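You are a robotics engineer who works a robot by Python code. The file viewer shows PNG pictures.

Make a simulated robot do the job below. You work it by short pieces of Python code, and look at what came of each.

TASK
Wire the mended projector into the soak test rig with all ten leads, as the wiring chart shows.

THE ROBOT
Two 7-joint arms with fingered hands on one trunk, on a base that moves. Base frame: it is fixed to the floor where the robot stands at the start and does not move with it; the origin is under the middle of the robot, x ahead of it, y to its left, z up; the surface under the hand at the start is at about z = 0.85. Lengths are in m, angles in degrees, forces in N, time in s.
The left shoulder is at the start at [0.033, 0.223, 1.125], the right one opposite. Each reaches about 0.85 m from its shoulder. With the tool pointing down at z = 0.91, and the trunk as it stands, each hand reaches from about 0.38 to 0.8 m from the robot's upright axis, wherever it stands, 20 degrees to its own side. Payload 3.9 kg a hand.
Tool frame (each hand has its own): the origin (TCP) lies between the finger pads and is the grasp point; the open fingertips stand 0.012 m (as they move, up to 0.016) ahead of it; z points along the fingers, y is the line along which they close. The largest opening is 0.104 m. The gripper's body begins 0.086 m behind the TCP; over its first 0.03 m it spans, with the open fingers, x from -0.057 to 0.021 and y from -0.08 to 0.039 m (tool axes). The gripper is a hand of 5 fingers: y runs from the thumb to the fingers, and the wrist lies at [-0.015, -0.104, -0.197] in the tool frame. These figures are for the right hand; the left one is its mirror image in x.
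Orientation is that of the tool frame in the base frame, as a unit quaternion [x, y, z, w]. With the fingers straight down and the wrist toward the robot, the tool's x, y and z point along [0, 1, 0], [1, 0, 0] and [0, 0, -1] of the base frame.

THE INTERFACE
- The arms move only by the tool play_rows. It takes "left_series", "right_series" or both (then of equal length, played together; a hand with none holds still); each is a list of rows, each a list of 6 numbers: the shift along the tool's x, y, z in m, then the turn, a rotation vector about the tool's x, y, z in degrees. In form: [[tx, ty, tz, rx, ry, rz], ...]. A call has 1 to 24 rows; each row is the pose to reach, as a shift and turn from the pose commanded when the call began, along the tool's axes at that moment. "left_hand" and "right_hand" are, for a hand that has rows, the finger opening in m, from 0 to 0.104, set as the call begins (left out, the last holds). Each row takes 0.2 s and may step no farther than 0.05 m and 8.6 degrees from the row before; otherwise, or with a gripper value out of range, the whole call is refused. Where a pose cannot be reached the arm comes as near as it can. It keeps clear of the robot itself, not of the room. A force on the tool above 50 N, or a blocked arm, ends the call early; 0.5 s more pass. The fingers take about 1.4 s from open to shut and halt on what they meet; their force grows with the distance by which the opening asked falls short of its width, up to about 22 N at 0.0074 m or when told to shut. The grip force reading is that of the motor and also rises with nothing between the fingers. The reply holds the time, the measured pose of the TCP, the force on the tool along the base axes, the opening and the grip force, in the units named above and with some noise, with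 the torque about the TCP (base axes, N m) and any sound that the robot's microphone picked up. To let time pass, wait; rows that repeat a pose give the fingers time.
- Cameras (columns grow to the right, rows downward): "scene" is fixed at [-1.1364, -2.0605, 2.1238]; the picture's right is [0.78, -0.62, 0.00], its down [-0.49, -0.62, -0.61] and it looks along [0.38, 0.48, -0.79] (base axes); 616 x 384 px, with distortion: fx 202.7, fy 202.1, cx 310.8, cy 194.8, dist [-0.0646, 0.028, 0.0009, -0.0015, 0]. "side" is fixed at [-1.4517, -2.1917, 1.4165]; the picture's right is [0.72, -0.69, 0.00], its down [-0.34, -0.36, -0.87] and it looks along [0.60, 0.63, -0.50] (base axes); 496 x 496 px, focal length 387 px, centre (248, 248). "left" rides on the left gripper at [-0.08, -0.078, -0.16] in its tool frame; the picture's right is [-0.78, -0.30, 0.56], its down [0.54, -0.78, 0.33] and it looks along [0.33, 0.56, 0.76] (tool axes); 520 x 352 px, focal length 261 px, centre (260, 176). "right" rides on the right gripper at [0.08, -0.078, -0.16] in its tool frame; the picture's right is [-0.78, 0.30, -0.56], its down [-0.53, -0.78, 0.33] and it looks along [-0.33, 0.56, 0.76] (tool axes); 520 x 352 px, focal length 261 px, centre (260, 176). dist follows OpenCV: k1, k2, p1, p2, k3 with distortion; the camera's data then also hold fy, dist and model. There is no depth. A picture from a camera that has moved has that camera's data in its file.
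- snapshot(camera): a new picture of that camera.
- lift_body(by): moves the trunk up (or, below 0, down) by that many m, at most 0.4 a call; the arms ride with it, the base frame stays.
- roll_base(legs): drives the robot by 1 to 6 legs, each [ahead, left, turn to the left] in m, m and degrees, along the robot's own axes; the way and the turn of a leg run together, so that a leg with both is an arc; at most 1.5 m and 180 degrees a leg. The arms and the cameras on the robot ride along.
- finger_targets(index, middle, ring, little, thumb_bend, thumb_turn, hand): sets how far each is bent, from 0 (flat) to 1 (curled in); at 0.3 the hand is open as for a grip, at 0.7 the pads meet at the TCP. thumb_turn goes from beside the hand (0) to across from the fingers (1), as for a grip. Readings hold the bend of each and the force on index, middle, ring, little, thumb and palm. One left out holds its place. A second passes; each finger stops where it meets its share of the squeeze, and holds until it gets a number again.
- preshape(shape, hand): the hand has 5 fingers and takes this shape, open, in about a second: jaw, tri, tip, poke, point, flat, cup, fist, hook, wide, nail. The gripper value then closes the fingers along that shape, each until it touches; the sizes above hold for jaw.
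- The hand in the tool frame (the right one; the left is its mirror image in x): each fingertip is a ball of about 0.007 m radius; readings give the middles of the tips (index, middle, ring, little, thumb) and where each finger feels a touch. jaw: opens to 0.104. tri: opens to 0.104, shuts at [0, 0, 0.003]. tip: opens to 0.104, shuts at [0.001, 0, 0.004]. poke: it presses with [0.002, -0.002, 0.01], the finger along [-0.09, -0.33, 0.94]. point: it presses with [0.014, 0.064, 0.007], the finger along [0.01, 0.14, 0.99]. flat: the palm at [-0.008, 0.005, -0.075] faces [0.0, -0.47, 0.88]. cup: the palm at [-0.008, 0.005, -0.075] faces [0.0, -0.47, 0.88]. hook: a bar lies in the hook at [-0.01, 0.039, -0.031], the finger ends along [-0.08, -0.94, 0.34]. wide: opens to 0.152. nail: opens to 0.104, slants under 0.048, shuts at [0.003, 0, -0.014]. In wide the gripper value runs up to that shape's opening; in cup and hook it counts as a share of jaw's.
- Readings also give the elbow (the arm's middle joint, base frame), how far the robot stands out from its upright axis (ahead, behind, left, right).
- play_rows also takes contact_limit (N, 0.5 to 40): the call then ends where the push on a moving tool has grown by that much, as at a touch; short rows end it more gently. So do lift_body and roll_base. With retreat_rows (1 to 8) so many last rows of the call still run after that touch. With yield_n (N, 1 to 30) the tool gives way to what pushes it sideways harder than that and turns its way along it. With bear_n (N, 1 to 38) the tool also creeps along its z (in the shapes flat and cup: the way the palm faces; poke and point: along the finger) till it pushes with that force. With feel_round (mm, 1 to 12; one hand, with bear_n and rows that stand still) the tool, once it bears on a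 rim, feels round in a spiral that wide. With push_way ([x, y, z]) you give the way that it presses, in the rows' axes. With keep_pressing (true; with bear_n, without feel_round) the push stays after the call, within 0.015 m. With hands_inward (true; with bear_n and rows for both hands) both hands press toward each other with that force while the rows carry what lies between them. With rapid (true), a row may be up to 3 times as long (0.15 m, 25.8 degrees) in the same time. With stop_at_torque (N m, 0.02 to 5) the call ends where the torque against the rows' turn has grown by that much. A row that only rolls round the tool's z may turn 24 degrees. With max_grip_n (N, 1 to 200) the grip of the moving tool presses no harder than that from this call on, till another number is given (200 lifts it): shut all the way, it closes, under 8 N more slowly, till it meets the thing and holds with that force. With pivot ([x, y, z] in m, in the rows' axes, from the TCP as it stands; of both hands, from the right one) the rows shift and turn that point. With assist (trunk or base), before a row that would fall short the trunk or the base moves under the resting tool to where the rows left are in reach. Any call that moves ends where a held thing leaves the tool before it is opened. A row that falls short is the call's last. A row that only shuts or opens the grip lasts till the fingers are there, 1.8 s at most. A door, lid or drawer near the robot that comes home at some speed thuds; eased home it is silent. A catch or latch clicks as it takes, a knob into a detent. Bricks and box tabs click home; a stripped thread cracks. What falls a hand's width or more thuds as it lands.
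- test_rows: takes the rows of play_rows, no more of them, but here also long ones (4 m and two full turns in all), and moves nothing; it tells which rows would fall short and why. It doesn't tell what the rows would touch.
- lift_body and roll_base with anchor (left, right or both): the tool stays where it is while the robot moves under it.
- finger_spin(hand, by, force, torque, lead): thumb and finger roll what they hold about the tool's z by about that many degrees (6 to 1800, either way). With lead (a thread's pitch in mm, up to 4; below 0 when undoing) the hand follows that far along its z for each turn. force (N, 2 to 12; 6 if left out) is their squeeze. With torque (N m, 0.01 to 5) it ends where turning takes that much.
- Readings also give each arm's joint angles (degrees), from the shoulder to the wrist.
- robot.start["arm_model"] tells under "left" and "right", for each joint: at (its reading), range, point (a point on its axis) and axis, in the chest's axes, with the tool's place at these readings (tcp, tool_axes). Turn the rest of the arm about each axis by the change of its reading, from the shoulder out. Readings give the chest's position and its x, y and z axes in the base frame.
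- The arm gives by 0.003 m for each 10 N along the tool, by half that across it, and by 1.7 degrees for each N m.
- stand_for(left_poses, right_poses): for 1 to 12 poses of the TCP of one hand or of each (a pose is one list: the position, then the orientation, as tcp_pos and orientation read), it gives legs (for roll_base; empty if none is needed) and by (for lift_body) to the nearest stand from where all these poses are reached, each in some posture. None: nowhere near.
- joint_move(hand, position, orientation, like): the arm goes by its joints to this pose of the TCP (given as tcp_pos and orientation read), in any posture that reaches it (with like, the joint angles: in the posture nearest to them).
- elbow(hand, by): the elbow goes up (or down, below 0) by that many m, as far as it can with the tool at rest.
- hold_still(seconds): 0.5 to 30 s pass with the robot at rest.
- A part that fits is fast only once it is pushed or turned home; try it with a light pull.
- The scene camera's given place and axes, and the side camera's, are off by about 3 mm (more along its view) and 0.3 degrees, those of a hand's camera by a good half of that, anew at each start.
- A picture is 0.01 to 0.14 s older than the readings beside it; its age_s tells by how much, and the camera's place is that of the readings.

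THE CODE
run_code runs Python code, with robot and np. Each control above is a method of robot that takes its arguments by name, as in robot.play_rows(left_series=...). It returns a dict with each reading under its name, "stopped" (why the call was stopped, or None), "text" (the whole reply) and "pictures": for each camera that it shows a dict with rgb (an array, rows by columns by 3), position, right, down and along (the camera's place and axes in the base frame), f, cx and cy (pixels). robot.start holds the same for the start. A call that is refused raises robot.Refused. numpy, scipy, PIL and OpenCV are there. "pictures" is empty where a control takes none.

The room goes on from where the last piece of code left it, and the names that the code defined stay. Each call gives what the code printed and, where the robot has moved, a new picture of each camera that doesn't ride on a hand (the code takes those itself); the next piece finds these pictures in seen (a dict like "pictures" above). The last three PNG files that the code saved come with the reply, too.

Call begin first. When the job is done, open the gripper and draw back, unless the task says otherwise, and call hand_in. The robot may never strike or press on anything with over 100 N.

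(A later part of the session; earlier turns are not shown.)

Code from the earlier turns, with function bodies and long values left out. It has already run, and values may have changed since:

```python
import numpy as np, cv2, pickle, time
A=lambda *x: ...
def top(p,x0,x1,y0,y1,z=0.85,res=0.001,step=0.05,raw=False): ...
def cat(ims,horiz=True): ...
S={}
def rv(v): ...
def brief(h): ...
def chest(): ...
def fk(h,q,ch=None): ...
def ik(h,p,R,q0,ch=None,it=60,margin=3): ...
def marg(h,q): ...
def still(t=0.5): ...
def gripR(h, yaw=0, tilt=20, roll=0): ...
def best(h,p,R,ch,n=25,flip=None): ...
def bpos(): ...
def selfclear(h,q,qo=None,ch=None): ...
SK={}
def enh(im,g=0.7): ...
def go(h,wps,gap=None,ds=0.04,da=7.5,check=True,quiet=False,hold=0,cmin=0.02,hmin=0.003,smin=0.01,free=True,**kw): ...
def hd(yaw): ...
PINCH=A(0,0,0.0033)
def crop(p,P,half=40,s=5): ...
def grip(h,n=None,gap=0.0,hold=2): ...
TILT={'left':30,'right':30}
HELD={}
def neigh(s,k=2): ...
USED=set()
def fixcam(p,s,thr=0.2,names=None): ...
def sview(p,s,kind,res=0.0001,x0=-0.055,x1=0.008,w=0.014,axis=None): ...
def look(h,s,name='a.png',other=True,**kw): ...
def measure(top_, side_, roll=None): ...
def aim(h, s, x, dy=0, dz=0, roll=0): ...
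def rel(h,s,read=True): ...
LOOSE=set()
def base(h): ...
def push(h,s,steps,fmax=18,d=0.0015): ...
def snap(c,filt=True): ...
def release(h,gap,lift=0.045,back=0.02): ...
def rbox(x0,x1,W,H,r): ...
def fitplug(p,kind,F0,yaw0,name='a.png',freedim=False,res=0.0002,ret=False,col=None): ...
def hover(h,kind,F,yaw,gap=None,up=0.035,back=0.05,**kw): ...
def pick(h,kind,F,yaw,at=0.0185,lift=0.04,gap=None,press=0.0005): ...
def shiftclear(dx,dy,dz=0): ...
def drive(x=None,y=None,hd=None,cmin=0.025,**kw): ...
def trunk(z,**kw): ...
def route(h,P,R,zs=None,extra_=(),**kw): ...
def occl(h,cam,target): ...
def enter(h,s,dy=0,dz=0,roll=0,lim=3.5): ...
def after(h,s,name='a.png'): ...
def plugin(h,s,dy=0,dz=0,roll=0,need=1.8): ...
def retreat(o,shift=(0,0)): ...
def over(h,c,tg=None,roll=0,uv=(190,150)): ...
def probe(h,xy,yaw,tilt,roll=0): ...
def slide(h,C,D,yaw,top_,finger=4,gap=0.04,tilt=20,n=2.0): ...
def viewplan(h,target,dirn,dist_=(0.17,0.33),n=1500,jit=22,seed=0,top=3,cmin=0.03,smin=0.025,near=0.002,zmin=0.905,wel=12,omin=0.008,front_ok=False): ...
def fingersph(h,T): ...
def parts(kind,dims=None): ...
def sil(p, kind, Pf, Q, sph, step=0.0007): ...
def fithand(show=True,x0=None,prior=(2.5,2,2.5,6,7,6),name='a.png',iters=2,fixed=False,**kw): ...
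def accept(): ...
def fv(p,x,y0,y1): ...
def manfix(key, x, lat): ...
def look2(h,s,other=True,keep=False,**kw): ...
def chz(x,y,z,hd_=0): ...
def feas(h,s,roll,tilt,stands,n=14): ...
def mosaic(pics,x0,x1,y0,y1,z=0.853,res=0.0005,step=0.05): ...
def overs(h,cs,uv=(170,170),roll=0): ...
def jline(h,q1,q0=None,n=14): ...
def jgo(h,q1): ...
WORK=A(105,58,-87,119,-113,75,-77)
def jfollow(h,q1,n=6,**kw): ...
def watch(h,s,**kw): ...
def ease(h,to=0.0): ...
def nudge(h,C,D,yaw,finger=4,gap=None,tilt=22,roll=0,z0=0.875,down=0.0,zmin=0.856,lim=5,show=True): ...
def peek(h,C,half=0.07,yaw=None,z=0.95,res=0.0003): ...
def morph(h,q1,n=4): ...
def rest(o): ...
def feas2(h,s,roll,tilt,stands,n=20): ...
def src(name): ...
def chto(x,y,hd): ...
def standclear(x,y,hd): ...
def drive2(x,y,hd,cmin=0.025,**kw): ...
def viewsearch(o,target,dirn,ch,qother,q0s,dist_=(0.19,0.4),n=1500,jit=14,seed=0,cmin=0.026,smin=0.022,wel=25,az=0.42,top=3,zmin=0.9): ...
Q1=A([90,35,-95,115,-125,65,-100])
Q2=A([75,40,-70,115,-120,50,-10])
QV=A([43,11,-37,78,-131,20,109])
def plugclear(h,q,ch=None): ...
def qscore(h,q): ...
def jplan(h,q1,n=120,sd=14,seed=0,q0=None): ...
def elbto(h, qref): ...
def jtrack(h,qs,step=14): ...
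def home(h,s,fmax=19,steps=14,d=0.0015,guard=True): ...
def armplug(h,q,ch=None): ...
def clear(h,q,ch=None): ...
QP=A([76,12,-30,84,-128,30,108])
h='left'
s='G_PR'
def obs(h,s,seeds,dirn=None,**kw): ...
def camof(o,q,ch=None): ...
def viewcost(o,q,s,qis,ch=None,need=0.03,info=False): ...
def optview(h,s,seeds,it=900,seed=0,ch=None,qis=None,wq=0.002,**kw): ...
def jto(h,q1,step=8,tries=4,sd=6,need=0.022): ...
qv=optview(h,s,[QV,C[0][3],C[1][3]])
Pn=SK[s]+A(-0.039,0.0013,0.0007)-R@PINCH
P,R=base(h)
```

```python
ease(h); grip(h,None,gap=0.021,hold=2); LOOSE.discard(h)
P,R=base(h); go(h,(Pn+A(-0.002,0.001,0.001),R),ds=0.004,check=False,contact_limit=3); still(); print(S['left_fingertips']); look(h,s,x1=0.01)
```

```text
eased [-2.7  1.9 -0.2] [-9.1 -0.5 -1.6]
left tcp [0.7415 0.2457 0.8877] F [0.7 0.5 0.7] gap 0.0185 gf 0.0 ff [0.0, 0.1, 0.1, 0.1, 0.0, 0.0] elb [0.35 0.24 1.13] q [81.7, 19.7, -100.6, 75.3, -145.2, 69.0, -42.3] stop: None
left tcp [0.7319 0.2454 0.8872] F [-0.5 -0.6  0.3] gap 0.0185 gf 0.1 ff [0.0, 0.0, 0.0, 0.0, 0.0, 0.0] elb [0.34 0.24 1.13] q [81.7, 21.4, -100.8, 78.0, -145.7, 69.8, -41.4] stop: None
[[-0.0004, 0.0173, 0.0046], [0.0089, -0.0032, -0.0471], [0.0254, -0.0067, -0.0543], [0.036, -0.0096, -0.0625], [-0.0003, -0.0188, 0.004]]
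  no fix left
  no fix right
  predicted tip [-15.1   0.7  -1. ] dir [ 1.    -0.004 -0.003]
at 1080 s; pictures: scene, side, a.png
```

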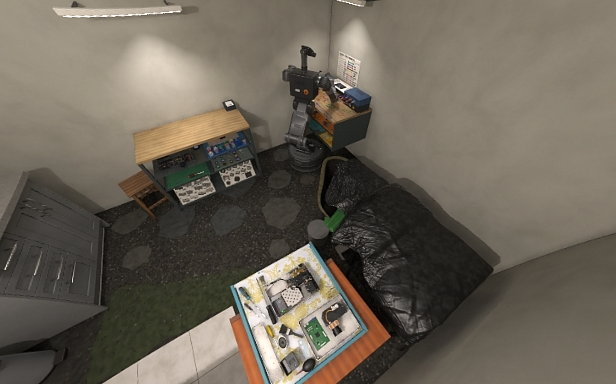

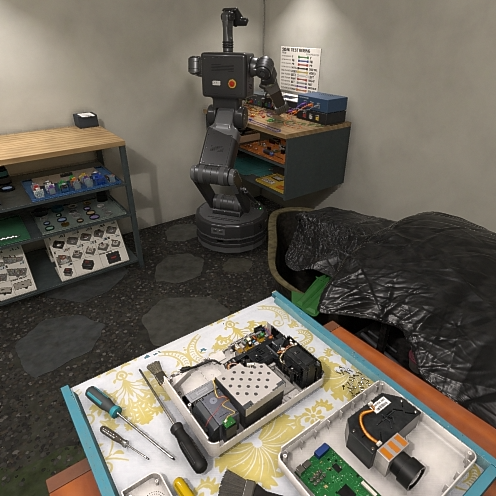

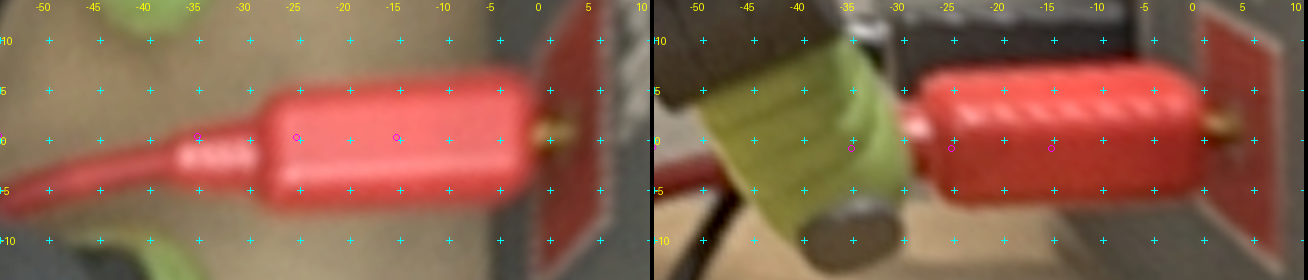

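```python
P,R=base(h); go(h,(P+A(0.001,0.0005,0.001),R),check=False,quiet=True); grip(h,22); still(); print(S['left_fingertips'])
got=home(h,s,guard=False,steps=7,fmax=24); look(h,s,x1=0.01); print(S['left_fingertips'])
```

```text
left tcp [0.7329 0.2456 0.8886] F [-1.8 -0.2  1. ] gap 0.0 gf 21.8 ff [0.1, 0.1, 0.0, 0.1, 0.0, 0.0] elb [0.34 0.24 1.14] q [81.8, 21.2, -100.7, 77.6, -145.5, 69.7, -41.6] stop: None
[[-0.0022, 0.0043, 0.0043], [0.0097, -0.0033, -0.0564], [0.0232, -0.0068, -0.063], [0.0368, -0.0075, -0.069], [0.0012, -0.0083, 0.0039]]
0 read [-16.   -0.   -1.2] F [-3.   1.   0.3] gf 22.4
1 read [-15.7   0.1  -1.1] F [-4.5 -0.5 -1.1] gf 22.2
2 read [-14.4  -0.   -1.1] F [-7.5 -0.9 -0.2] gf 22.0
3 read [-14.    0.3  -1.3] F [-9.  -0.3 -0.5] gf 22.2
4 read [-14.4   2.1  -1.3] F [-10.5  -0.    1.1] gf 21.6
5 read [-13.9   2.4  -1.8] F [-14.3  -0.4  -0.3] gf 22.1
  >> heard: snap
6 read [-11.5   1.7  -1.5] F [-11.3  -0.4   0. ] gf 21.6
  no fix left
  no fix right
  predicted tip [-8.8  1.8 -1.1] dir [ 1.     0.001 -0.01 ]
[[-0.0022, 0.0043, 0.0043], [0.0081, -0.002, -0.059], [0.0242, -0.0039, -0.0653], [0.0364, -0.0046, -0.0696], [0.0011, -0.0071, 0.0041]]
at 1087 s; pictures: scene, side, a.png
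```

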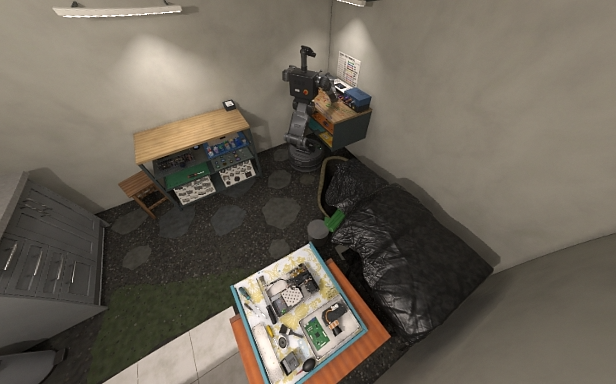

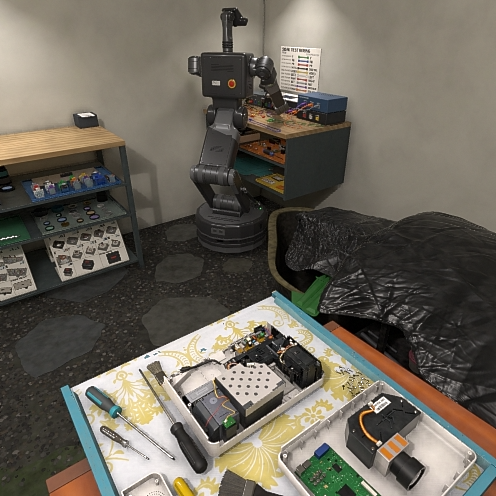

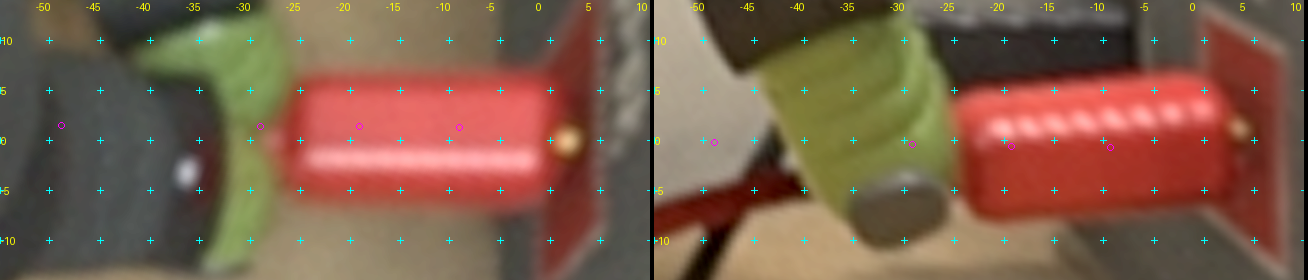

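```python
USED.add(s); P,R=base(h); go(h,(P+A(0,0,0.001),R),check=False,free=False,quiet=True)
home(h,s,guard=False,steps=3,fmax=16); look(h,s,name='b.png',x1=0.01); release(h,0.016,lift=0.04,back=0.02); after(h,s)
```

```text
0 read [-9.8  2.3 -0.7] F [-12.9  -1.8  -0.4] gf 21.8
1 read [-10.6   1.5  -0.5] F [-15.9  -0.8   0.2] gf 22.3
2 read [-10.3   1.7  -0.6] F [-18.1  -1.3   1.7] gf 21.7
  no fix left
  no fix right
  predicted tip [-7.3  2.   0.1] dir [ 1.     0.002 -0.013]
eased [-1.2 -0.1  0.3]
left tcp [0.737  0.2456 0.8913] F [-0.6 -0.3  0. ] gap 0.0161 gf 0.0 ff [0.0, 0.0, 0.0, 0.0, 0.0, 0.0] elb [0.34 0.24 1.14] q [81.9, 20.5, -100.6, 76.7, -145.3, 69.6, -42.0] stop: None
left tcp [0.7168 0.2461 0.93  ] F [ 0.7  0.1 -0.7] gap 0.0161 gf 0.0 ff [0.0, 0.0, 0.0, 0.0, 0.0, 0.0] elb [0.32 0.25 1.16] q [85.6, 25.2, -99.3, 85.1, -142.9, 74.1, -42.6] stop: None
  no fix right
at 1097 s; pictures: scene, side, b.png, a.png
```

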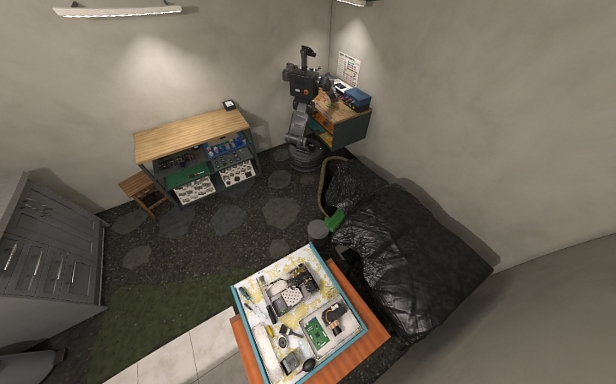

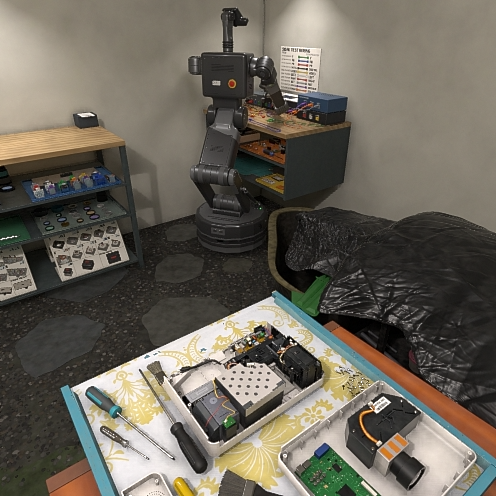

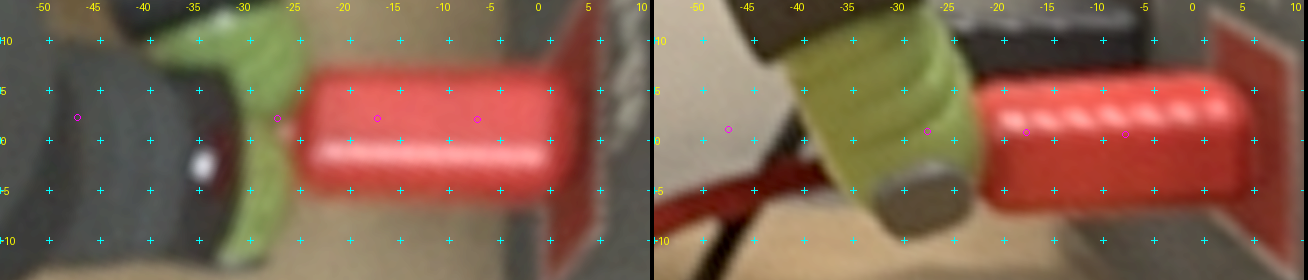

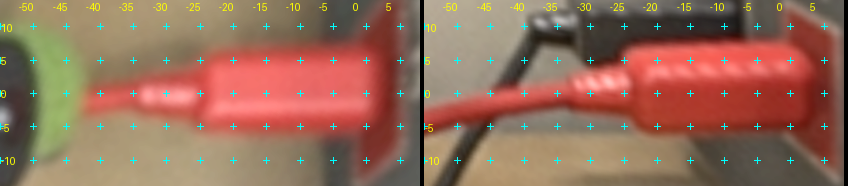

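```python
QVS={'G_DIGITAL':QV,'G_PR':qv}
jto('right',QP)
go('left',(A(0.70,0.235,0.96),gripR('left',0,24)))
b=bpos(); drive2(0.15,-0.22,b[2])
qq=A(S['right_joint angles'])
for q in (A([75,30,-50,100,-125,40,60]),Q2,Q1,A(WORK)): print(jline('right',q,qq), fk('right',q)[0].round(3), fk('right',q)[2][3].round(2)); qq=q
```

```text
  via [  58.   11.  -27.   83. -140.   27.  122.] score 0.032 cap 0.029
right tcp [0.804  0.152  1.4039] F [0.1 0.5 0. ] gap 0.0047 gf 0.1 ff [0.0, 0.0, 0.0, 0.0, 0.1, 0.0] elb [ 0.69 -0.25  1.12] q [75.9, 12.0, -30.2, 84.2, -128.4, 29.7, 108.6] stop: None
left tcp [0.7003 0.2335 0.9596] F [-0.2  0.3  0.4] gap 0.0161 gf 0.0 ff [0.0, 0.1, 0.1, 0.0, 0.0, 0.1] elb [0.33 0.25 1.18] q [90.0, 23.6, -98.1, 86.6, -134.6, 83.4, -47.5] stop: None
   left clear 0.034 tcp [0.592 0.226 0.96 ] elb [0.23 0.25 1.18]
   right clear 0.091 tcp [0.695 0.145 1.406] elb [ 0.58 -0.26  1.12]
base [ 0.1456 -0.2161 34.65  ] None [0.675, 0.362, 0.406, 0.354]
[0.105 0.187 0.069 1.281] [0.665 0.121 1.281] [ 0.61 -0.35  1.12]
[ 0.104  0.198 -0.002  1.103] [0.548 0.09  1.103] [ 0.61 -0.4   1.12]
[0.108 0.1   0.002 0.96 ] [0.534 0.019 0.96 ] [ 0.62 -0.37  1.18]
[0.151 0.111 0.053 0.972] [ 0.66  -0.085  1.118] [ 0.59 -0.5   1.24]
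at 1107 s; pictures: scene, side
```

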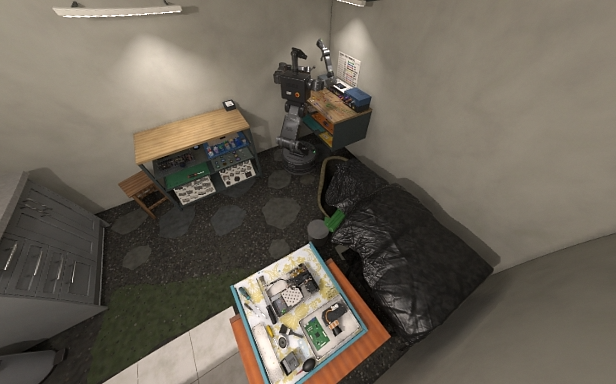

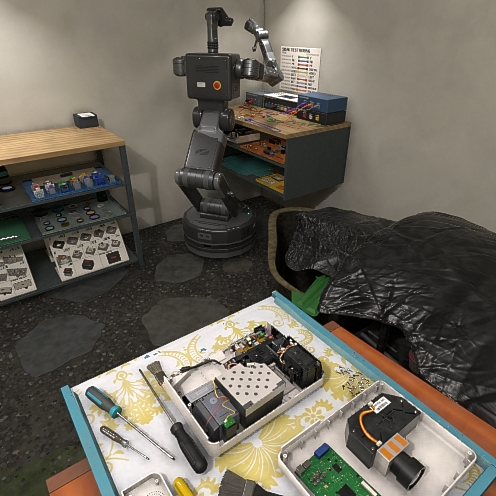

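```python
jto('right',A(WORK),step=16)
pics=overs('right',[(0.56,-0.05,1.15),(0.52,-0.2,1.15)],roll=0)
pics+= [snap('left')]
print(len(pics)); mosaic(pics,0.37,0.79,-0.45,0.35,res=0.0006).save('a.png')
```

```text
via [  90.   35.  -59.  102. -121.   52.   16.] score 0.117 cap 0.045
right tcp [ 0.6585 -0.0861  1.1209] F [ 0.3 -0.8  0.3] gap 0.0047 gf 0.0 ff [0.0, 0.1, 0.0, 0.0, 0.0, 0.1] elb [ 0.6  -0.5   1.23] q [101.4, 57.5, -81.9, 119.3, -113.6, 77.7, -77.3] stop: None
3
at 1131 s; pictures: scene, side, a.png
```

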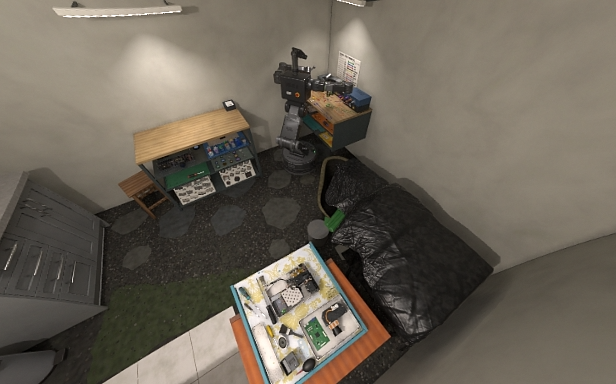

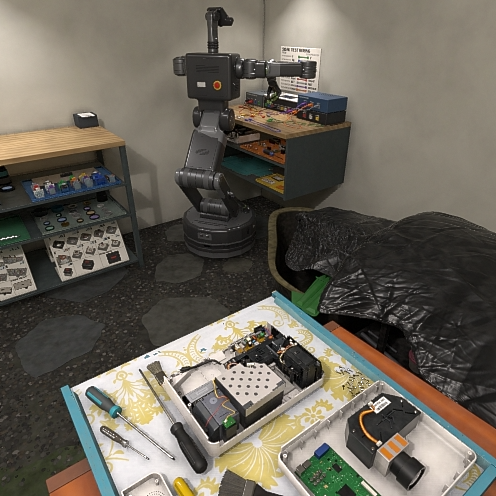

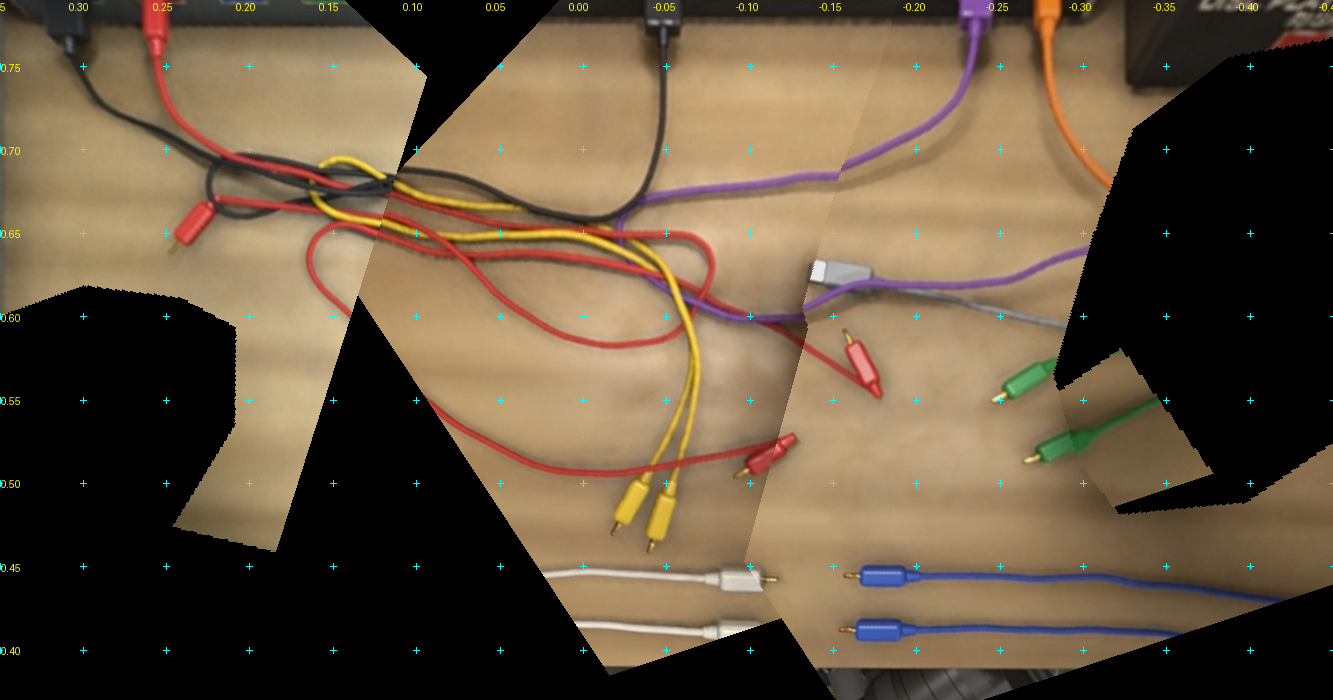

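```python
b=bpos(); Rb=rv([0,0,-b[2]])
for q in ([20,15,-20,125,-120,40,-60],[10,20,-10,120,-120,40,-60],[30,20,-10,125,-120,50,-60],[0,20,0,115,-120,40,-60],[0,25,-10,125,-120,40,-60]):
    q=A(q); p,R,pts,_=fk('left',q); f=lambda v:(Rb@(v-A(b[0],b[1],0))).round(2)
    print(q,'tcp',f(p),'elb',f(pts[3]),'wr',f(pts[5]),'%.3f'%qscore('left',q))
print(S['left_joint angles'])
```

```text
[  20.   15.  -20.  125. -120.   40.  -60.] tcp [ 0.44 -0.01  1.16] elb [0.14 0.3  0.9 ] wr [0.33 0.17 1.1 ] 0.151
[  10.   20.  -10.  120. -120.   40.  -60.] tcp [0.49 0.09 1.07] elb [0.08 0.33 0.89] wr [0.33 0.24 1.04] 0.077
[  30.   20.  -10.  125. -120.   50.  -60.] tcp [0.47 0.06 1.22] elb [0.18 0.33 0.93] wr [0.34 0.24 1.17] 0.097
[   0.   20.    0.  115. -120.   40.  -60.] tcp [0.5  0.18 0.98] elb [0.03 0.33 0.88] wr [0.31 0.3  0.98] 0.025
[   0.   25.  -10.  125. -120.   40.  -60.] tcp [0.44 0.09 1.01] elb [0.03 0.36 0.89] wr [0.29 0.25 1.01] 0.063
[89.9, 23.4, -98.2, 86.1, -134.6, 83.2, -47.9]
at 1131 s; pictures: none, as the robot has not moved
```

```python
TUCK=A([12,18,5,130,-120,35,-60]); print(fk('left',TUCK)[0],qscore('left',TUCK))
jto('left',TUCK,step=14,need=0.028)
qr=A(S['right_joint angles'])
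for P,yw in (((0.66,0.22,0.8625),135),((0.58,0.2,0.8625),50),((0.58,0.2,0.8625),35),((0.56,0.13,0.8625),35)):
    qs=best('right',A(P),gripR('right',yw,28),chest(),10,1); print(P,yw,[(q.round(0).tolist(),round(marg('right',q))) for q in qs[:1]], ik('right',A(P),gripR('right',yw,28),A(WORK))[1].round(4))
```

```text
[0.4255 0.1952 1.2119] 0.05040152056594885
  via [  51.   21.  -47.  108. -127.   59.  -54.] score 0.043 cap 0.041
left tcp [0.4261 0.1936 1.2124] F [-0.   0.1  0.7] gap 0.0161 gf 0.1 ff [0.1, 0.0, 0.0, 0.0, 0.0, 0.1] elb [0.04 0.11 0.89] q [11.7, 18.3, 5.0, 130.0, -119.2, 34.7, -60.5] stop: None
(0.66, 0.22, 0.8625) 135 [([75.0, -0.0, -89.0, 32.0, -89.0, 32.0, -154.0], 18)] 0.0001
(0.58, 0.2, 0.8625) 50 [] 0.009
(0.58, 0.2, 0.8625) 35 [] 0.0606
(0.56, 0.13, 0.8625) 35 [([77.0, -16.0, -103.0, 52.0, -131.0, 104.0, -10.0], 7)] 0.0002
at 1147 s; pictures: scene, side
```

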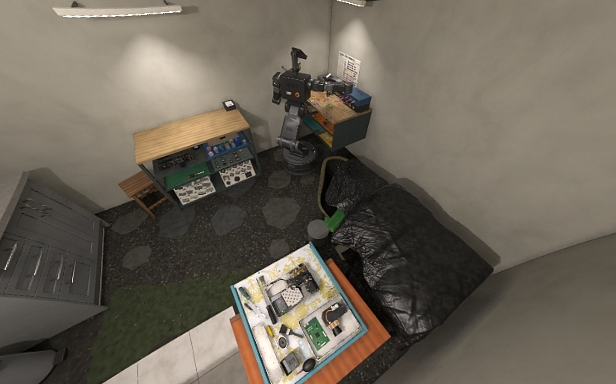

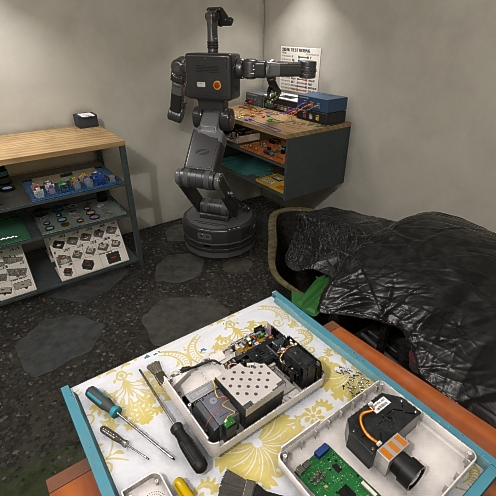

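```python
TUCK=A([35,6,-12,130,-120,35,-60]); print(fk('left',TUCK)[0],fk('left',TUCK)[2][3],qscore('left',TUCK))
jto('left',TUCK,step=12,need=0.028)
b=bpos(); drive2(0.14,-0.125,b[2])
for P,yw in (((0.66,0.22,0.8625),135),((0.58,0.23,0.8625),40),((0.58,0.2,0.8625),35),((0.53,0.17,0.8625),35)):
    q,e=ik('right',A(P),gripR('right',yw,28),A([80,10,-95,70,-120,60,-90])); print(P,yw,q.round(0),round(e,4),round(marg('right',q)),'%.3f %.3f'%(clear('right',q),selfclear('right',q)))
```

```text
[0.444  0.0396 1.3652] [0.1776 0.1125 0.9331] 0.14605542662108037
  via [  23.   12.   -4.  130. -120.   35.  -60.] score 0.055 cap 0.045
left tcp [0.4455 0.0403 1.3646] F [-0.3 -0.8  0.2] gap 0.0161 gf 0.0 ff [0.0, 0.1, 0.0, 0.1, 0.0, 0.0] elb [0.17 0.14 0.94] q [36.2, 10.3, -14.4, 130.1, -121.8, 30.8, -55.5] stop: None
   left clear 0.055 tcp [0.438 0.131 1.366] elb [0.16 0.22 0.94]
   right clear 0.104 tcp [ 0.528 -0.181  0.969] elb [ 0.54 -0.51  1.19]
base [ 0.142  -0.1242 34.85  ] None [0.446, 0.363, 0.337, 0.602]
(0.66, 0.22, 0.8625) 135 [  76.   21.  -94.   64. -101.   30. -135.] 0.0 37 0.047 0.245
(0.58, 0.23, 0.8625) 40 [  74.  -13.  -96.   51. -141.  101.  -19.] 0.0 10 0.033 0.105
(0.58, 0.2, 0.8625) 35 [  73.   -9.  -95.   58. -140.  107.  -13.] 0.0 8 0.048 0.105
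(0.53, 0.17, 0.8625) 35 [  76.   -7. -102.   73. -131.  112.   -0.] 0.0 3 0.048 0.060
at 1152 s; pictures: scene, side
```

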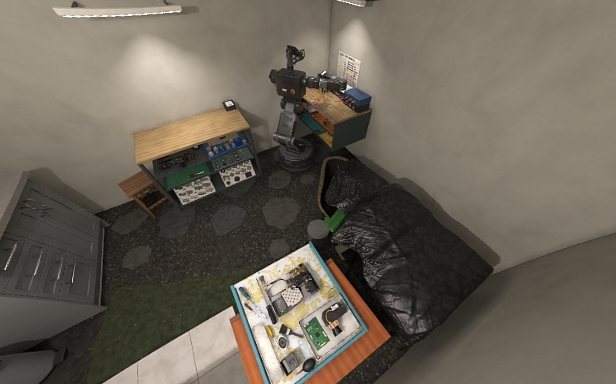

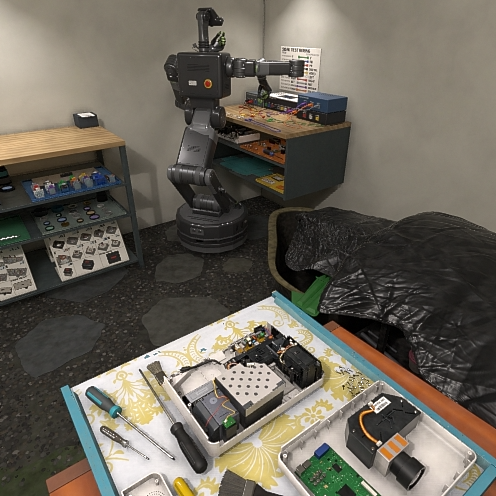

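```python
h='right'; TILT['right']=26
go(h,[(A(0.56,-0.1,0.98),gripR(h,90,26)),(A(0.64,0.12,0.96),gripR(h,120,26))],gap=0.02)
F,yaw,im=hover(h,'rca',A(0.647,0.24),135,gap=0.02,freedim=False,up=0.045,back=0.035)
p=snap(h); enh(top(p,0.6,0.72,0.15,0.30,z=0.856,res=0.0002,step=0.01),0.8).save('b.png')
```

```text
NOT MOVED: right hand would fall short: row 1, 2, 3, 4, 5 (row 1: joint 4 at its end (1 is at the shoulder); short by 0.007 m and 3.0 degrees; another posture of the arm reaches the last pose; with assist the robot looks for a place from which the rows are in reach)
Traceback (most recent call last):
  File "code193", line 2, in <module>
    go(h,[(A(0.56,-0.1,0.98),gripR(h,90,26)),(A(0.64,0.12,0.96),gripR(h,120,26))],gap=0.02)
    ~~^^^^^^^^^^^^^^^^^^^^^^^^^^^^^^^^^^^^^^^^^^^^^^^^^^^^^^^^^^^^^^^^^^^^^^^^^^^^^^^^^^^^^
RuntimeError: unreachable
at 1152 s; pictures: scene, side
```

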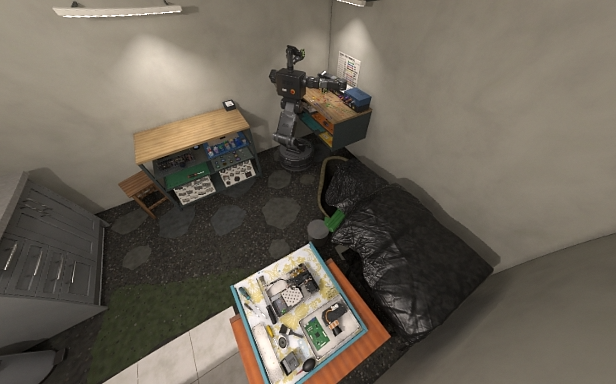

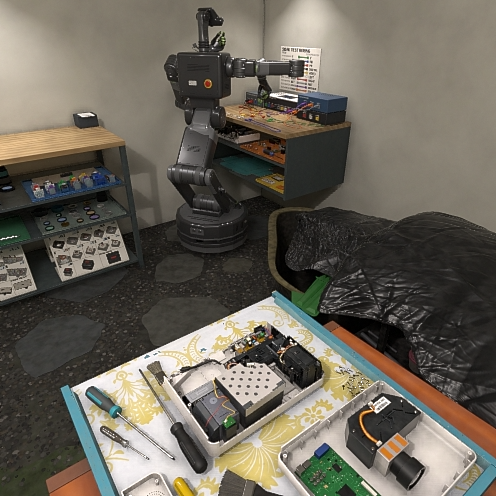

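```python
brief(h); P,R=base(h)
go(h,[(P+A(0.07,0.09,0.01),R),(A(0.64,0.08,0.97),gripR(h,90,26)),(A(0.655,0.17,0.95),gripR(h,125,26))],gap=0.02)
F,yaw,im=hover(h,'rca',A(0.647,0.24),135,gap=0.02,freedim=False,up=0.045,back=0.035)
p=snap(h); enh(top(p,0.6,0.72,0.15,0.30,z=0.856,res=0.0002,step=0.01),0.8).save('b.png')
```

```text
right tcp [ 0.5286 -0.1811  0.9685] F [-0.3  0.1 -0.6] gap 0.0047 gf 0.0 ff [0.0, 0.0, 0.0, 0.1, 0.1, 0.1] elb [ 0.54 -0.5   1.19] q [90.6, 77.2, -89.8, 143.6, -107.1, 90.6, -78.4] stop: None
right tcp [0.6563 0.1714 0.9485] F [ 0.2  0.5 -0.2] gap 0.0202 gf 0.1 ff [0.0, 0.0, 0.0, 0.0, 0.0, 0.0] elb [ 0.61 -0.27  1.16] q [85.2, 33.2, -93.1, 88.6, -120.4, 45.1, -104.0] stop: None
right tcp [0.6709 0.2157 0.9076] F [-0.2 -0.3  0.1] gap 0.0202 gf 0.1 ff [0.0, 0.1, 0.1, 0.0, 0.1, 0.0] elb [ 0.6  -0.22  1.14] q [81.3, 24.0, -93.0, 69.1, -102.9, 35.9, -131.8] stop: None
  plug front [0.6463 0.2417 0.8563] yaw 141.2 score 152 []
at 1156 s; pictures: scene, side, a.png, b.png
```

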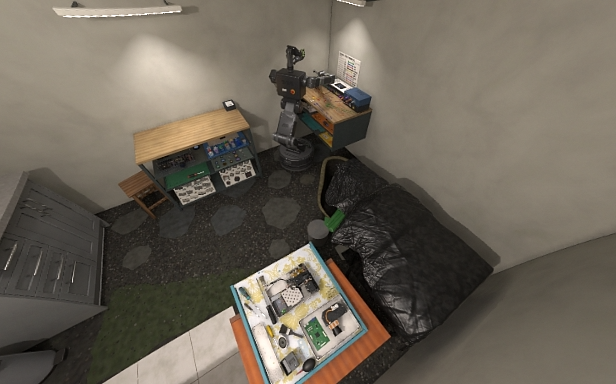

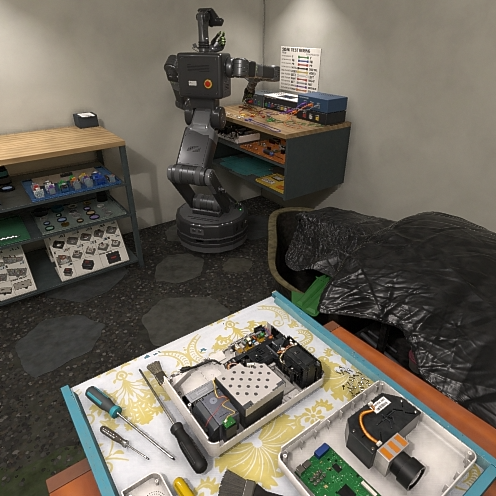

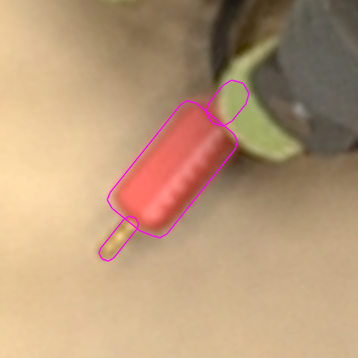

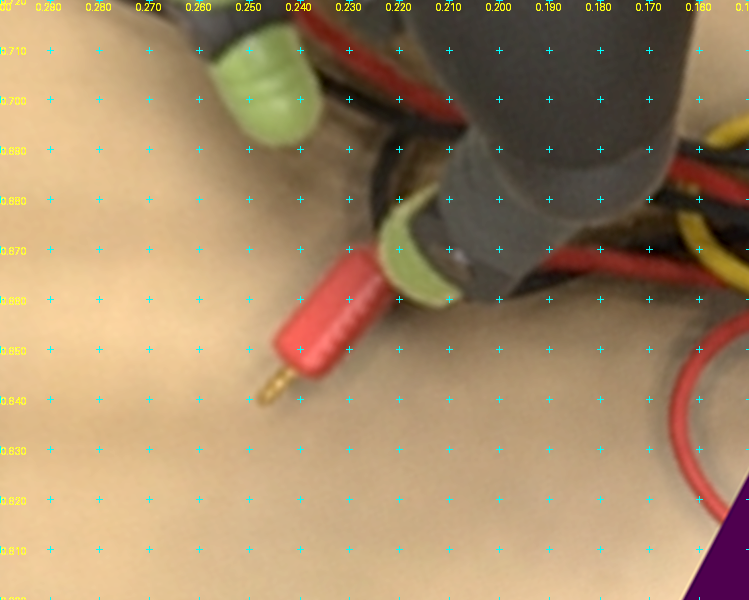

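```python
code='''
def lay(h,C,yaw,via=(),gap=0.02,z=0.885):
    R=gripR(h,yaw,TILT[h]); P=A(C[0],C[1],z)
    r=go(h,list(via)+[(P,R)],ds=0.015,da=6,contact_limit=4)
    if r['stopped']: raise RuntimeError('stopped while carrying')
    still(); c0=snap(h)
    go(h,(A(C[0],C[1],0.868),R),ds=0.005,quiet=True); go(h,(A(C[0],C[1],0.859),R),ds=0.001,contact_limit=2,check=False,quiet=True)
    grip(h,None,gap=gap,hold=2); P=base(h)[0]; HELD.pop(h,None)
    go(h,[(P+A(0,0,0.015),R),(P+A(0,0,0.04)-hd(yaw)*0.03,R)],ds=0.008,quiet=True); still(); c1=snap(h)
    return cat([crop(c0,c0['T'][0],70,2.5),enh(top(c1,C[0]-0.06,C[0]+0.06,C[1]-0.07,C[1]+0.07,z=0.856,res=0.0003,step=0.02),0.8)])
'''
open('lib50.py','w').write(code); exec(compile(code,'lib50.py','exec'))
im=pick(h,'rca',F,yaw,at=0.013,gap=0.02,press=0.0005,lift=0.02); im.save('b.png')
im=lay(h,(0.575,0.24),42,via=[(A(0.62,0.25,0.885),gripR(h,110,26))]); im.save('a.png')
```

```text
>> stopped in row 9 (right hand): the force on the tool changed by as much as was asked; the commanded pose now lies on the row's line, as far along as the tool got
right tcp [0.6577 0.2331 0.8626] F [-0.1 -0.3  1.5] gap 0.0199 gf 0.1 ff [0.1, 0.0, 0.0, 0.1, 0.9, 0.0] elb [ 0.58 -0.19  1.11] q [75.8, 18.3, -90.7, 59.0, -94.2, 33.7, -149.1] stop: stopped in row 9 (right hand): the force on the tool changed by as much as was asked; the commanded pose now lies on the row's line, as far along as the tool got
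right tcp [0.6577 0.2331 0.8627] F [ 0.7 -0.3  2.4] gap 0.0056 gf 3.3 ff [4.2, 0.0, 0.0, 0.0, 4.5, 0.0] elb [ 0.58 -0.19  1.1 ] q [75.8, 18.4, -90.7, 59.0, -94.3, 33.6, -149.0] stop: None
right tcp [0.6577 0.2331 0.8627] F [ 0.5 -0.8  0.3] gap 0.0051 gf 10.0 ff [10.3, 0.0, 0.1, 0.0, 11.3, 0.0] elb [ 0.58 -0.19  1.1 ] q [75.8, 18.4, -90.7, 59.1, -94.3, 33.6, -149.0] stop: None
right tcp [0.6575 0.2322 0.884 ] F [ 0.6 -1.2 -1. ] gap 0.0053 gf 9.8 ff [9.9, 0.1, 0.0, 0.0, 10.3, 0.1] elb [ 0.59 -0.2   1.11] q [77.6, 19.6, -90.4, 61.4, -94.4, 35.0, -148.0] stop: None
right tcp [0.5734 0.2398 0.8837] F [-0.6  0.1  0.2] gap 0.0059 gf 9.8 ff [11.2, 0.1, 0.0, 0.1, 10.7, 0.0] elb [ 0.48 -0.05  1.11] q [75.5, -13.7, -92.4, 52.9, -142.0, 104.3, -22.4] stop: None
  >> stopped in row 8 (right hand): the force on the tool changed by as much as was asked; the commanded pose now lies on the row's line, as far along as the tool got
right tcp [0.5751 0.2395 0.8625] F [-0.7 -0.7  1.1] gap 0.005 gf 12.2 ff [12.4, 0.1, 0.1, 0.1, 12.5, 0.0] elb [ 0.47 -0.05  1.1 ] q [73.6, -14.5, -93.9, 50.1, -142.6, 101.7, -22.2] stop: stopped in row 8 (right hand): the force on the tool changed by as much as was asked; the commanded pose now lies on the row's line, as far along as the tool got
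right tcp [0.5751 0.2397 0.8624] F [-0.2  0.1  1.6] gap 0.0224 gf 0.1 ff [0.0, 0.0, 0.1, 0.0, 0.1, 0.1] elb [ 0.47 -0.05  1.1 ] q [73.7, -14.6, -93.9, 50.1, -142.6, 101.7, -22.1] stop: None
Traceback (most recent call last):
  File "code195", line 14, in <module>
    im=lay(h,(0.575,0.24),42,via=[(A(0.62,0.25,0.885),gripR(h,110,26))]); im.save('a.png')
cv2.error: OpenCV(4.12.0) :-1: error: (-5:Bad argument) in function 'warpAffine'
> Overload resolution failed:
>  - Can't parse 'dsize'. Sequence item with index 0 has a wrong type
>  - Can't parse 'dsize'. Sequence item with index 0 has a wrong type
at 1179 s; pictures: scene, side, b.png
```

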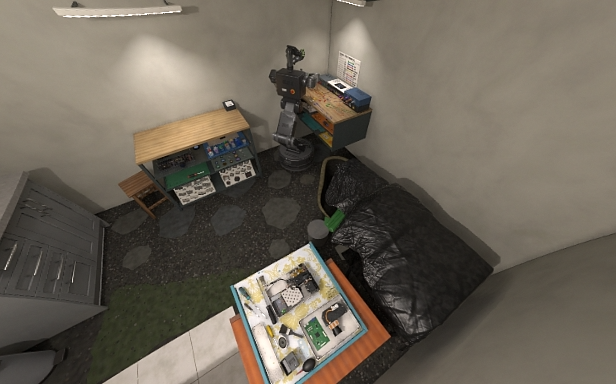

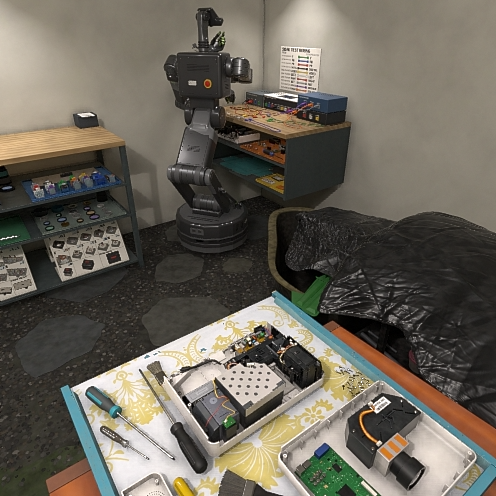

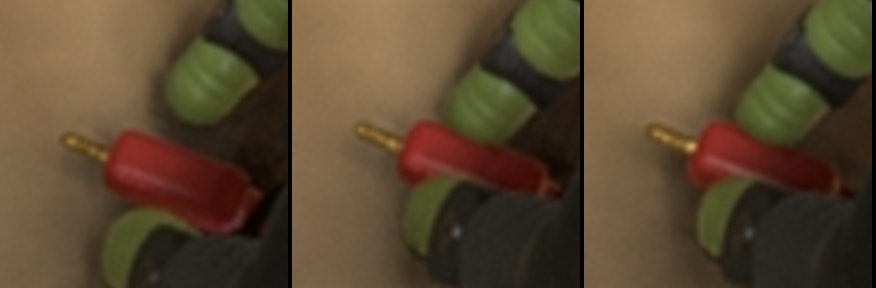

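```python
code=code.replace('70,2.5','66,3'); open('lib50.py','w').write(code); exec(compile(code,'lib50.py','exec'))
p=snap(h); enh(top(p,0.50,0.72,0.12,0.33,z=0.856,res=0.0003,step=0.02),0.8).save('a.png')
```

```text
at 1179 s; pictures: a.png
```

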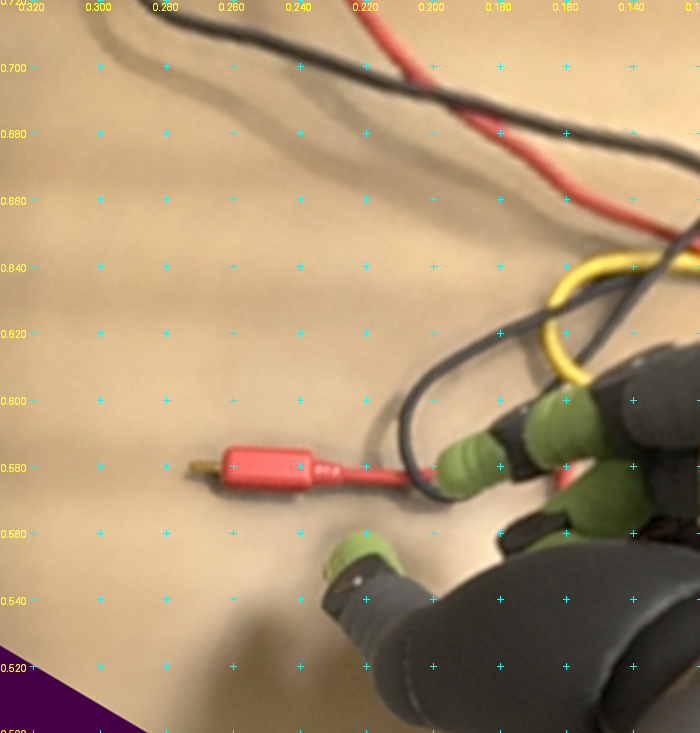

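```python
code='''
def swing(h,F,yaw,yaw1,at=0.0135,gap=0.02,shift=(0,0)):
    # turn a lying plug about the point where its cable starts
    J=A(F[0],F[1],0)-hd(yaw)*0.0345; pick(h,'rca',F,yaw,at=at,gap=gap,press=0.0003,lift=0.005); w=[]
    for t in np.linspace(0,1,6)[1:]:
        y=yaw+(yaw1-yaw)*t; R=gripR(h,y,TILT[h]); G=J+A(shift[0],shift[1],0)*t+hd(y)*(0.0345-at)-R@PINCH; G[2]=0.8675; w.append((G,R))
    go(h,w,ds=0.006,da=5,contact_limit=4,quiet=True); go(h,(G-A(0,0,0.008),R),ds=0.001,contact_limit=2,check=False,quiet=True); c0=snap(h)
    grip(h,None,gap=gap,hold=2); HELD.pop(h,None); P=base(h)[0]; still(); c1=snap(h)
    go(h,[(P+A(0,0,0.018),R),(P+A(0,0,0.04)-hd(yaw1)*0.03,R)],ds=0.008,quiet=True); still(); c2=snap(h)
    return cat([crop(c0,c0['T'][0],50,4),crop(c1,c1['T'][0],50,4),enh(top(c2,G[0]-0.06,G[0]+0.06,G[1]-0.07,G[1]+0.07,z=0.856,res=0.0003,step=0.02),0.8)])
'''
open('lib51.py','w').write(code); exec(compile(code,'lib51.py','exec'))
F,yaw,im=fitplug(p,'rca',A(0.580,0.263),88,name='b.png')
im=swing(h,F,yaw,36); im.save('a.png')
```

```text
plug front [0.5798 0.2631 0.8563] yaw 86.5 score 196 []
  >> stopped in row 11 (right hand): the force on the tool changed by as much as was asked; the commanded pose now lies on the row's line, as far along as the tool got
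right tcp [0.5784 0.2472 0.862 ] F [ 0.3  0.1 -0.1] gap 0.0204 gf 6.7 ff [1.8, 0.1, 0.0, 0.1, 1.8, 0.0] elb [ 0.55 -0.13  1.12] q [79.5, 5.2, -102.7, 78.3, -145.0, 74.6, -44.1] stop: stopped in row 11 (right hand): the force on the tool changed by as much as was asked; the commanded pose now lies on the row's line, as far along as the tool got
  >> stopped in row 1 (right hand): the held thing left the tool; the commanded pose is now the measured one
right tcp [0.5792 0.248  0.8627] F [-0.2 -0.8  2.3] gap 0.0182 gf 0.1 ff [0.0, 0.0, 0.0, 0.1, 2.0, 0.1] elb [ 0.55 -0.12  1.12] q [79.5, 5.4, -102.8, 78.6, -145.4, 74.5, -43.7] stop: stopped in row 1 (right hand): the held thing left the tool; the commanded pose is now the measured one
right tcp [0.5784 0.2484 0.8632] F [-1.3  0.8  2.1] gap 0.007 gf 5.9 ff [5.9, 0.0, 0.1, 0.1, 8.5, 0.0] elb [ 0.55 -0.12  1.12] q [79.5, 5.3, -102.8, 78.5, -145.4, 74.5, -43.7] stop: None
right tcp [0.5789 0.2481 0.8634] F [ 0.7 -1.2  2.7] gap 0.005 gf 22.0 ff [18.2, 0.1, 0.0, 0.0, 20.5, 0.0] elb [ 0.55 -0.12  1.12] q [79.5, 5.4, -102.8, 78.5, -145.4, 74.5, -43.7] stop: None
right tcp [0.5793 0.2481 0.8674] F [0.8 0.1 0.2] gap 0.0057 gf 10.1 ff [10.8, 0.0, 0.1, 0.0, 10.9, 0.0] elb [ 0.55 -0.13  1.12] q [79.9, 5.5, -102.6, 79.1, -145.1, 74.9, -43.8] stop: None
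NOT MOVED: clearance arm 0.016 hand 0.025 self 0.108 [  75.  -18.  -95.   39. -139.  100.  -22.]
Traceback (most recent call last):
  File "code197", line 14, in <module>
    im=swing(h,F,yaw,36); im.save('a.png')
RuntimeError: clearance
at 1190 s; pictures: scene, side, b.png
```

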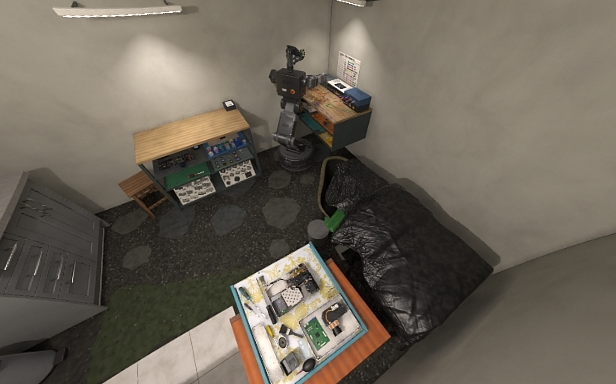

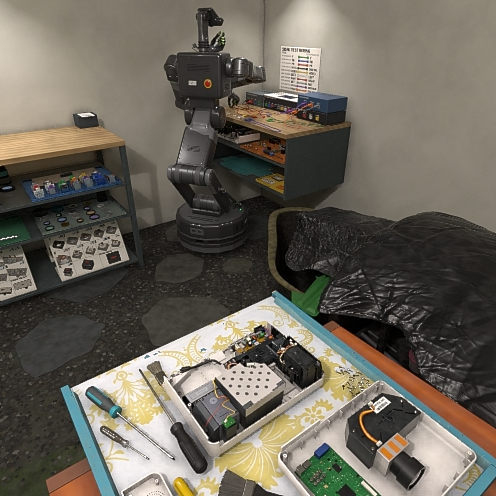

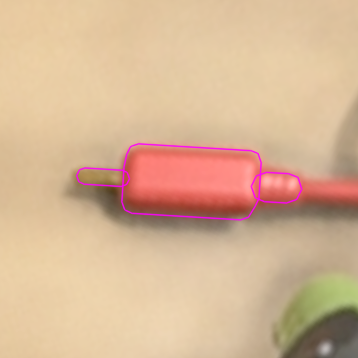

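```python
still(); p=snap(h); cat([crop(p,p['T'][0],60,4),enh(top(p,0.52,0.66,0.16,0.31,z=0.861,res=0.0003,step=0.02),0.8)]).save('a.png')
```

```text
at 1192 s; pictures: scene, side, a.png
```

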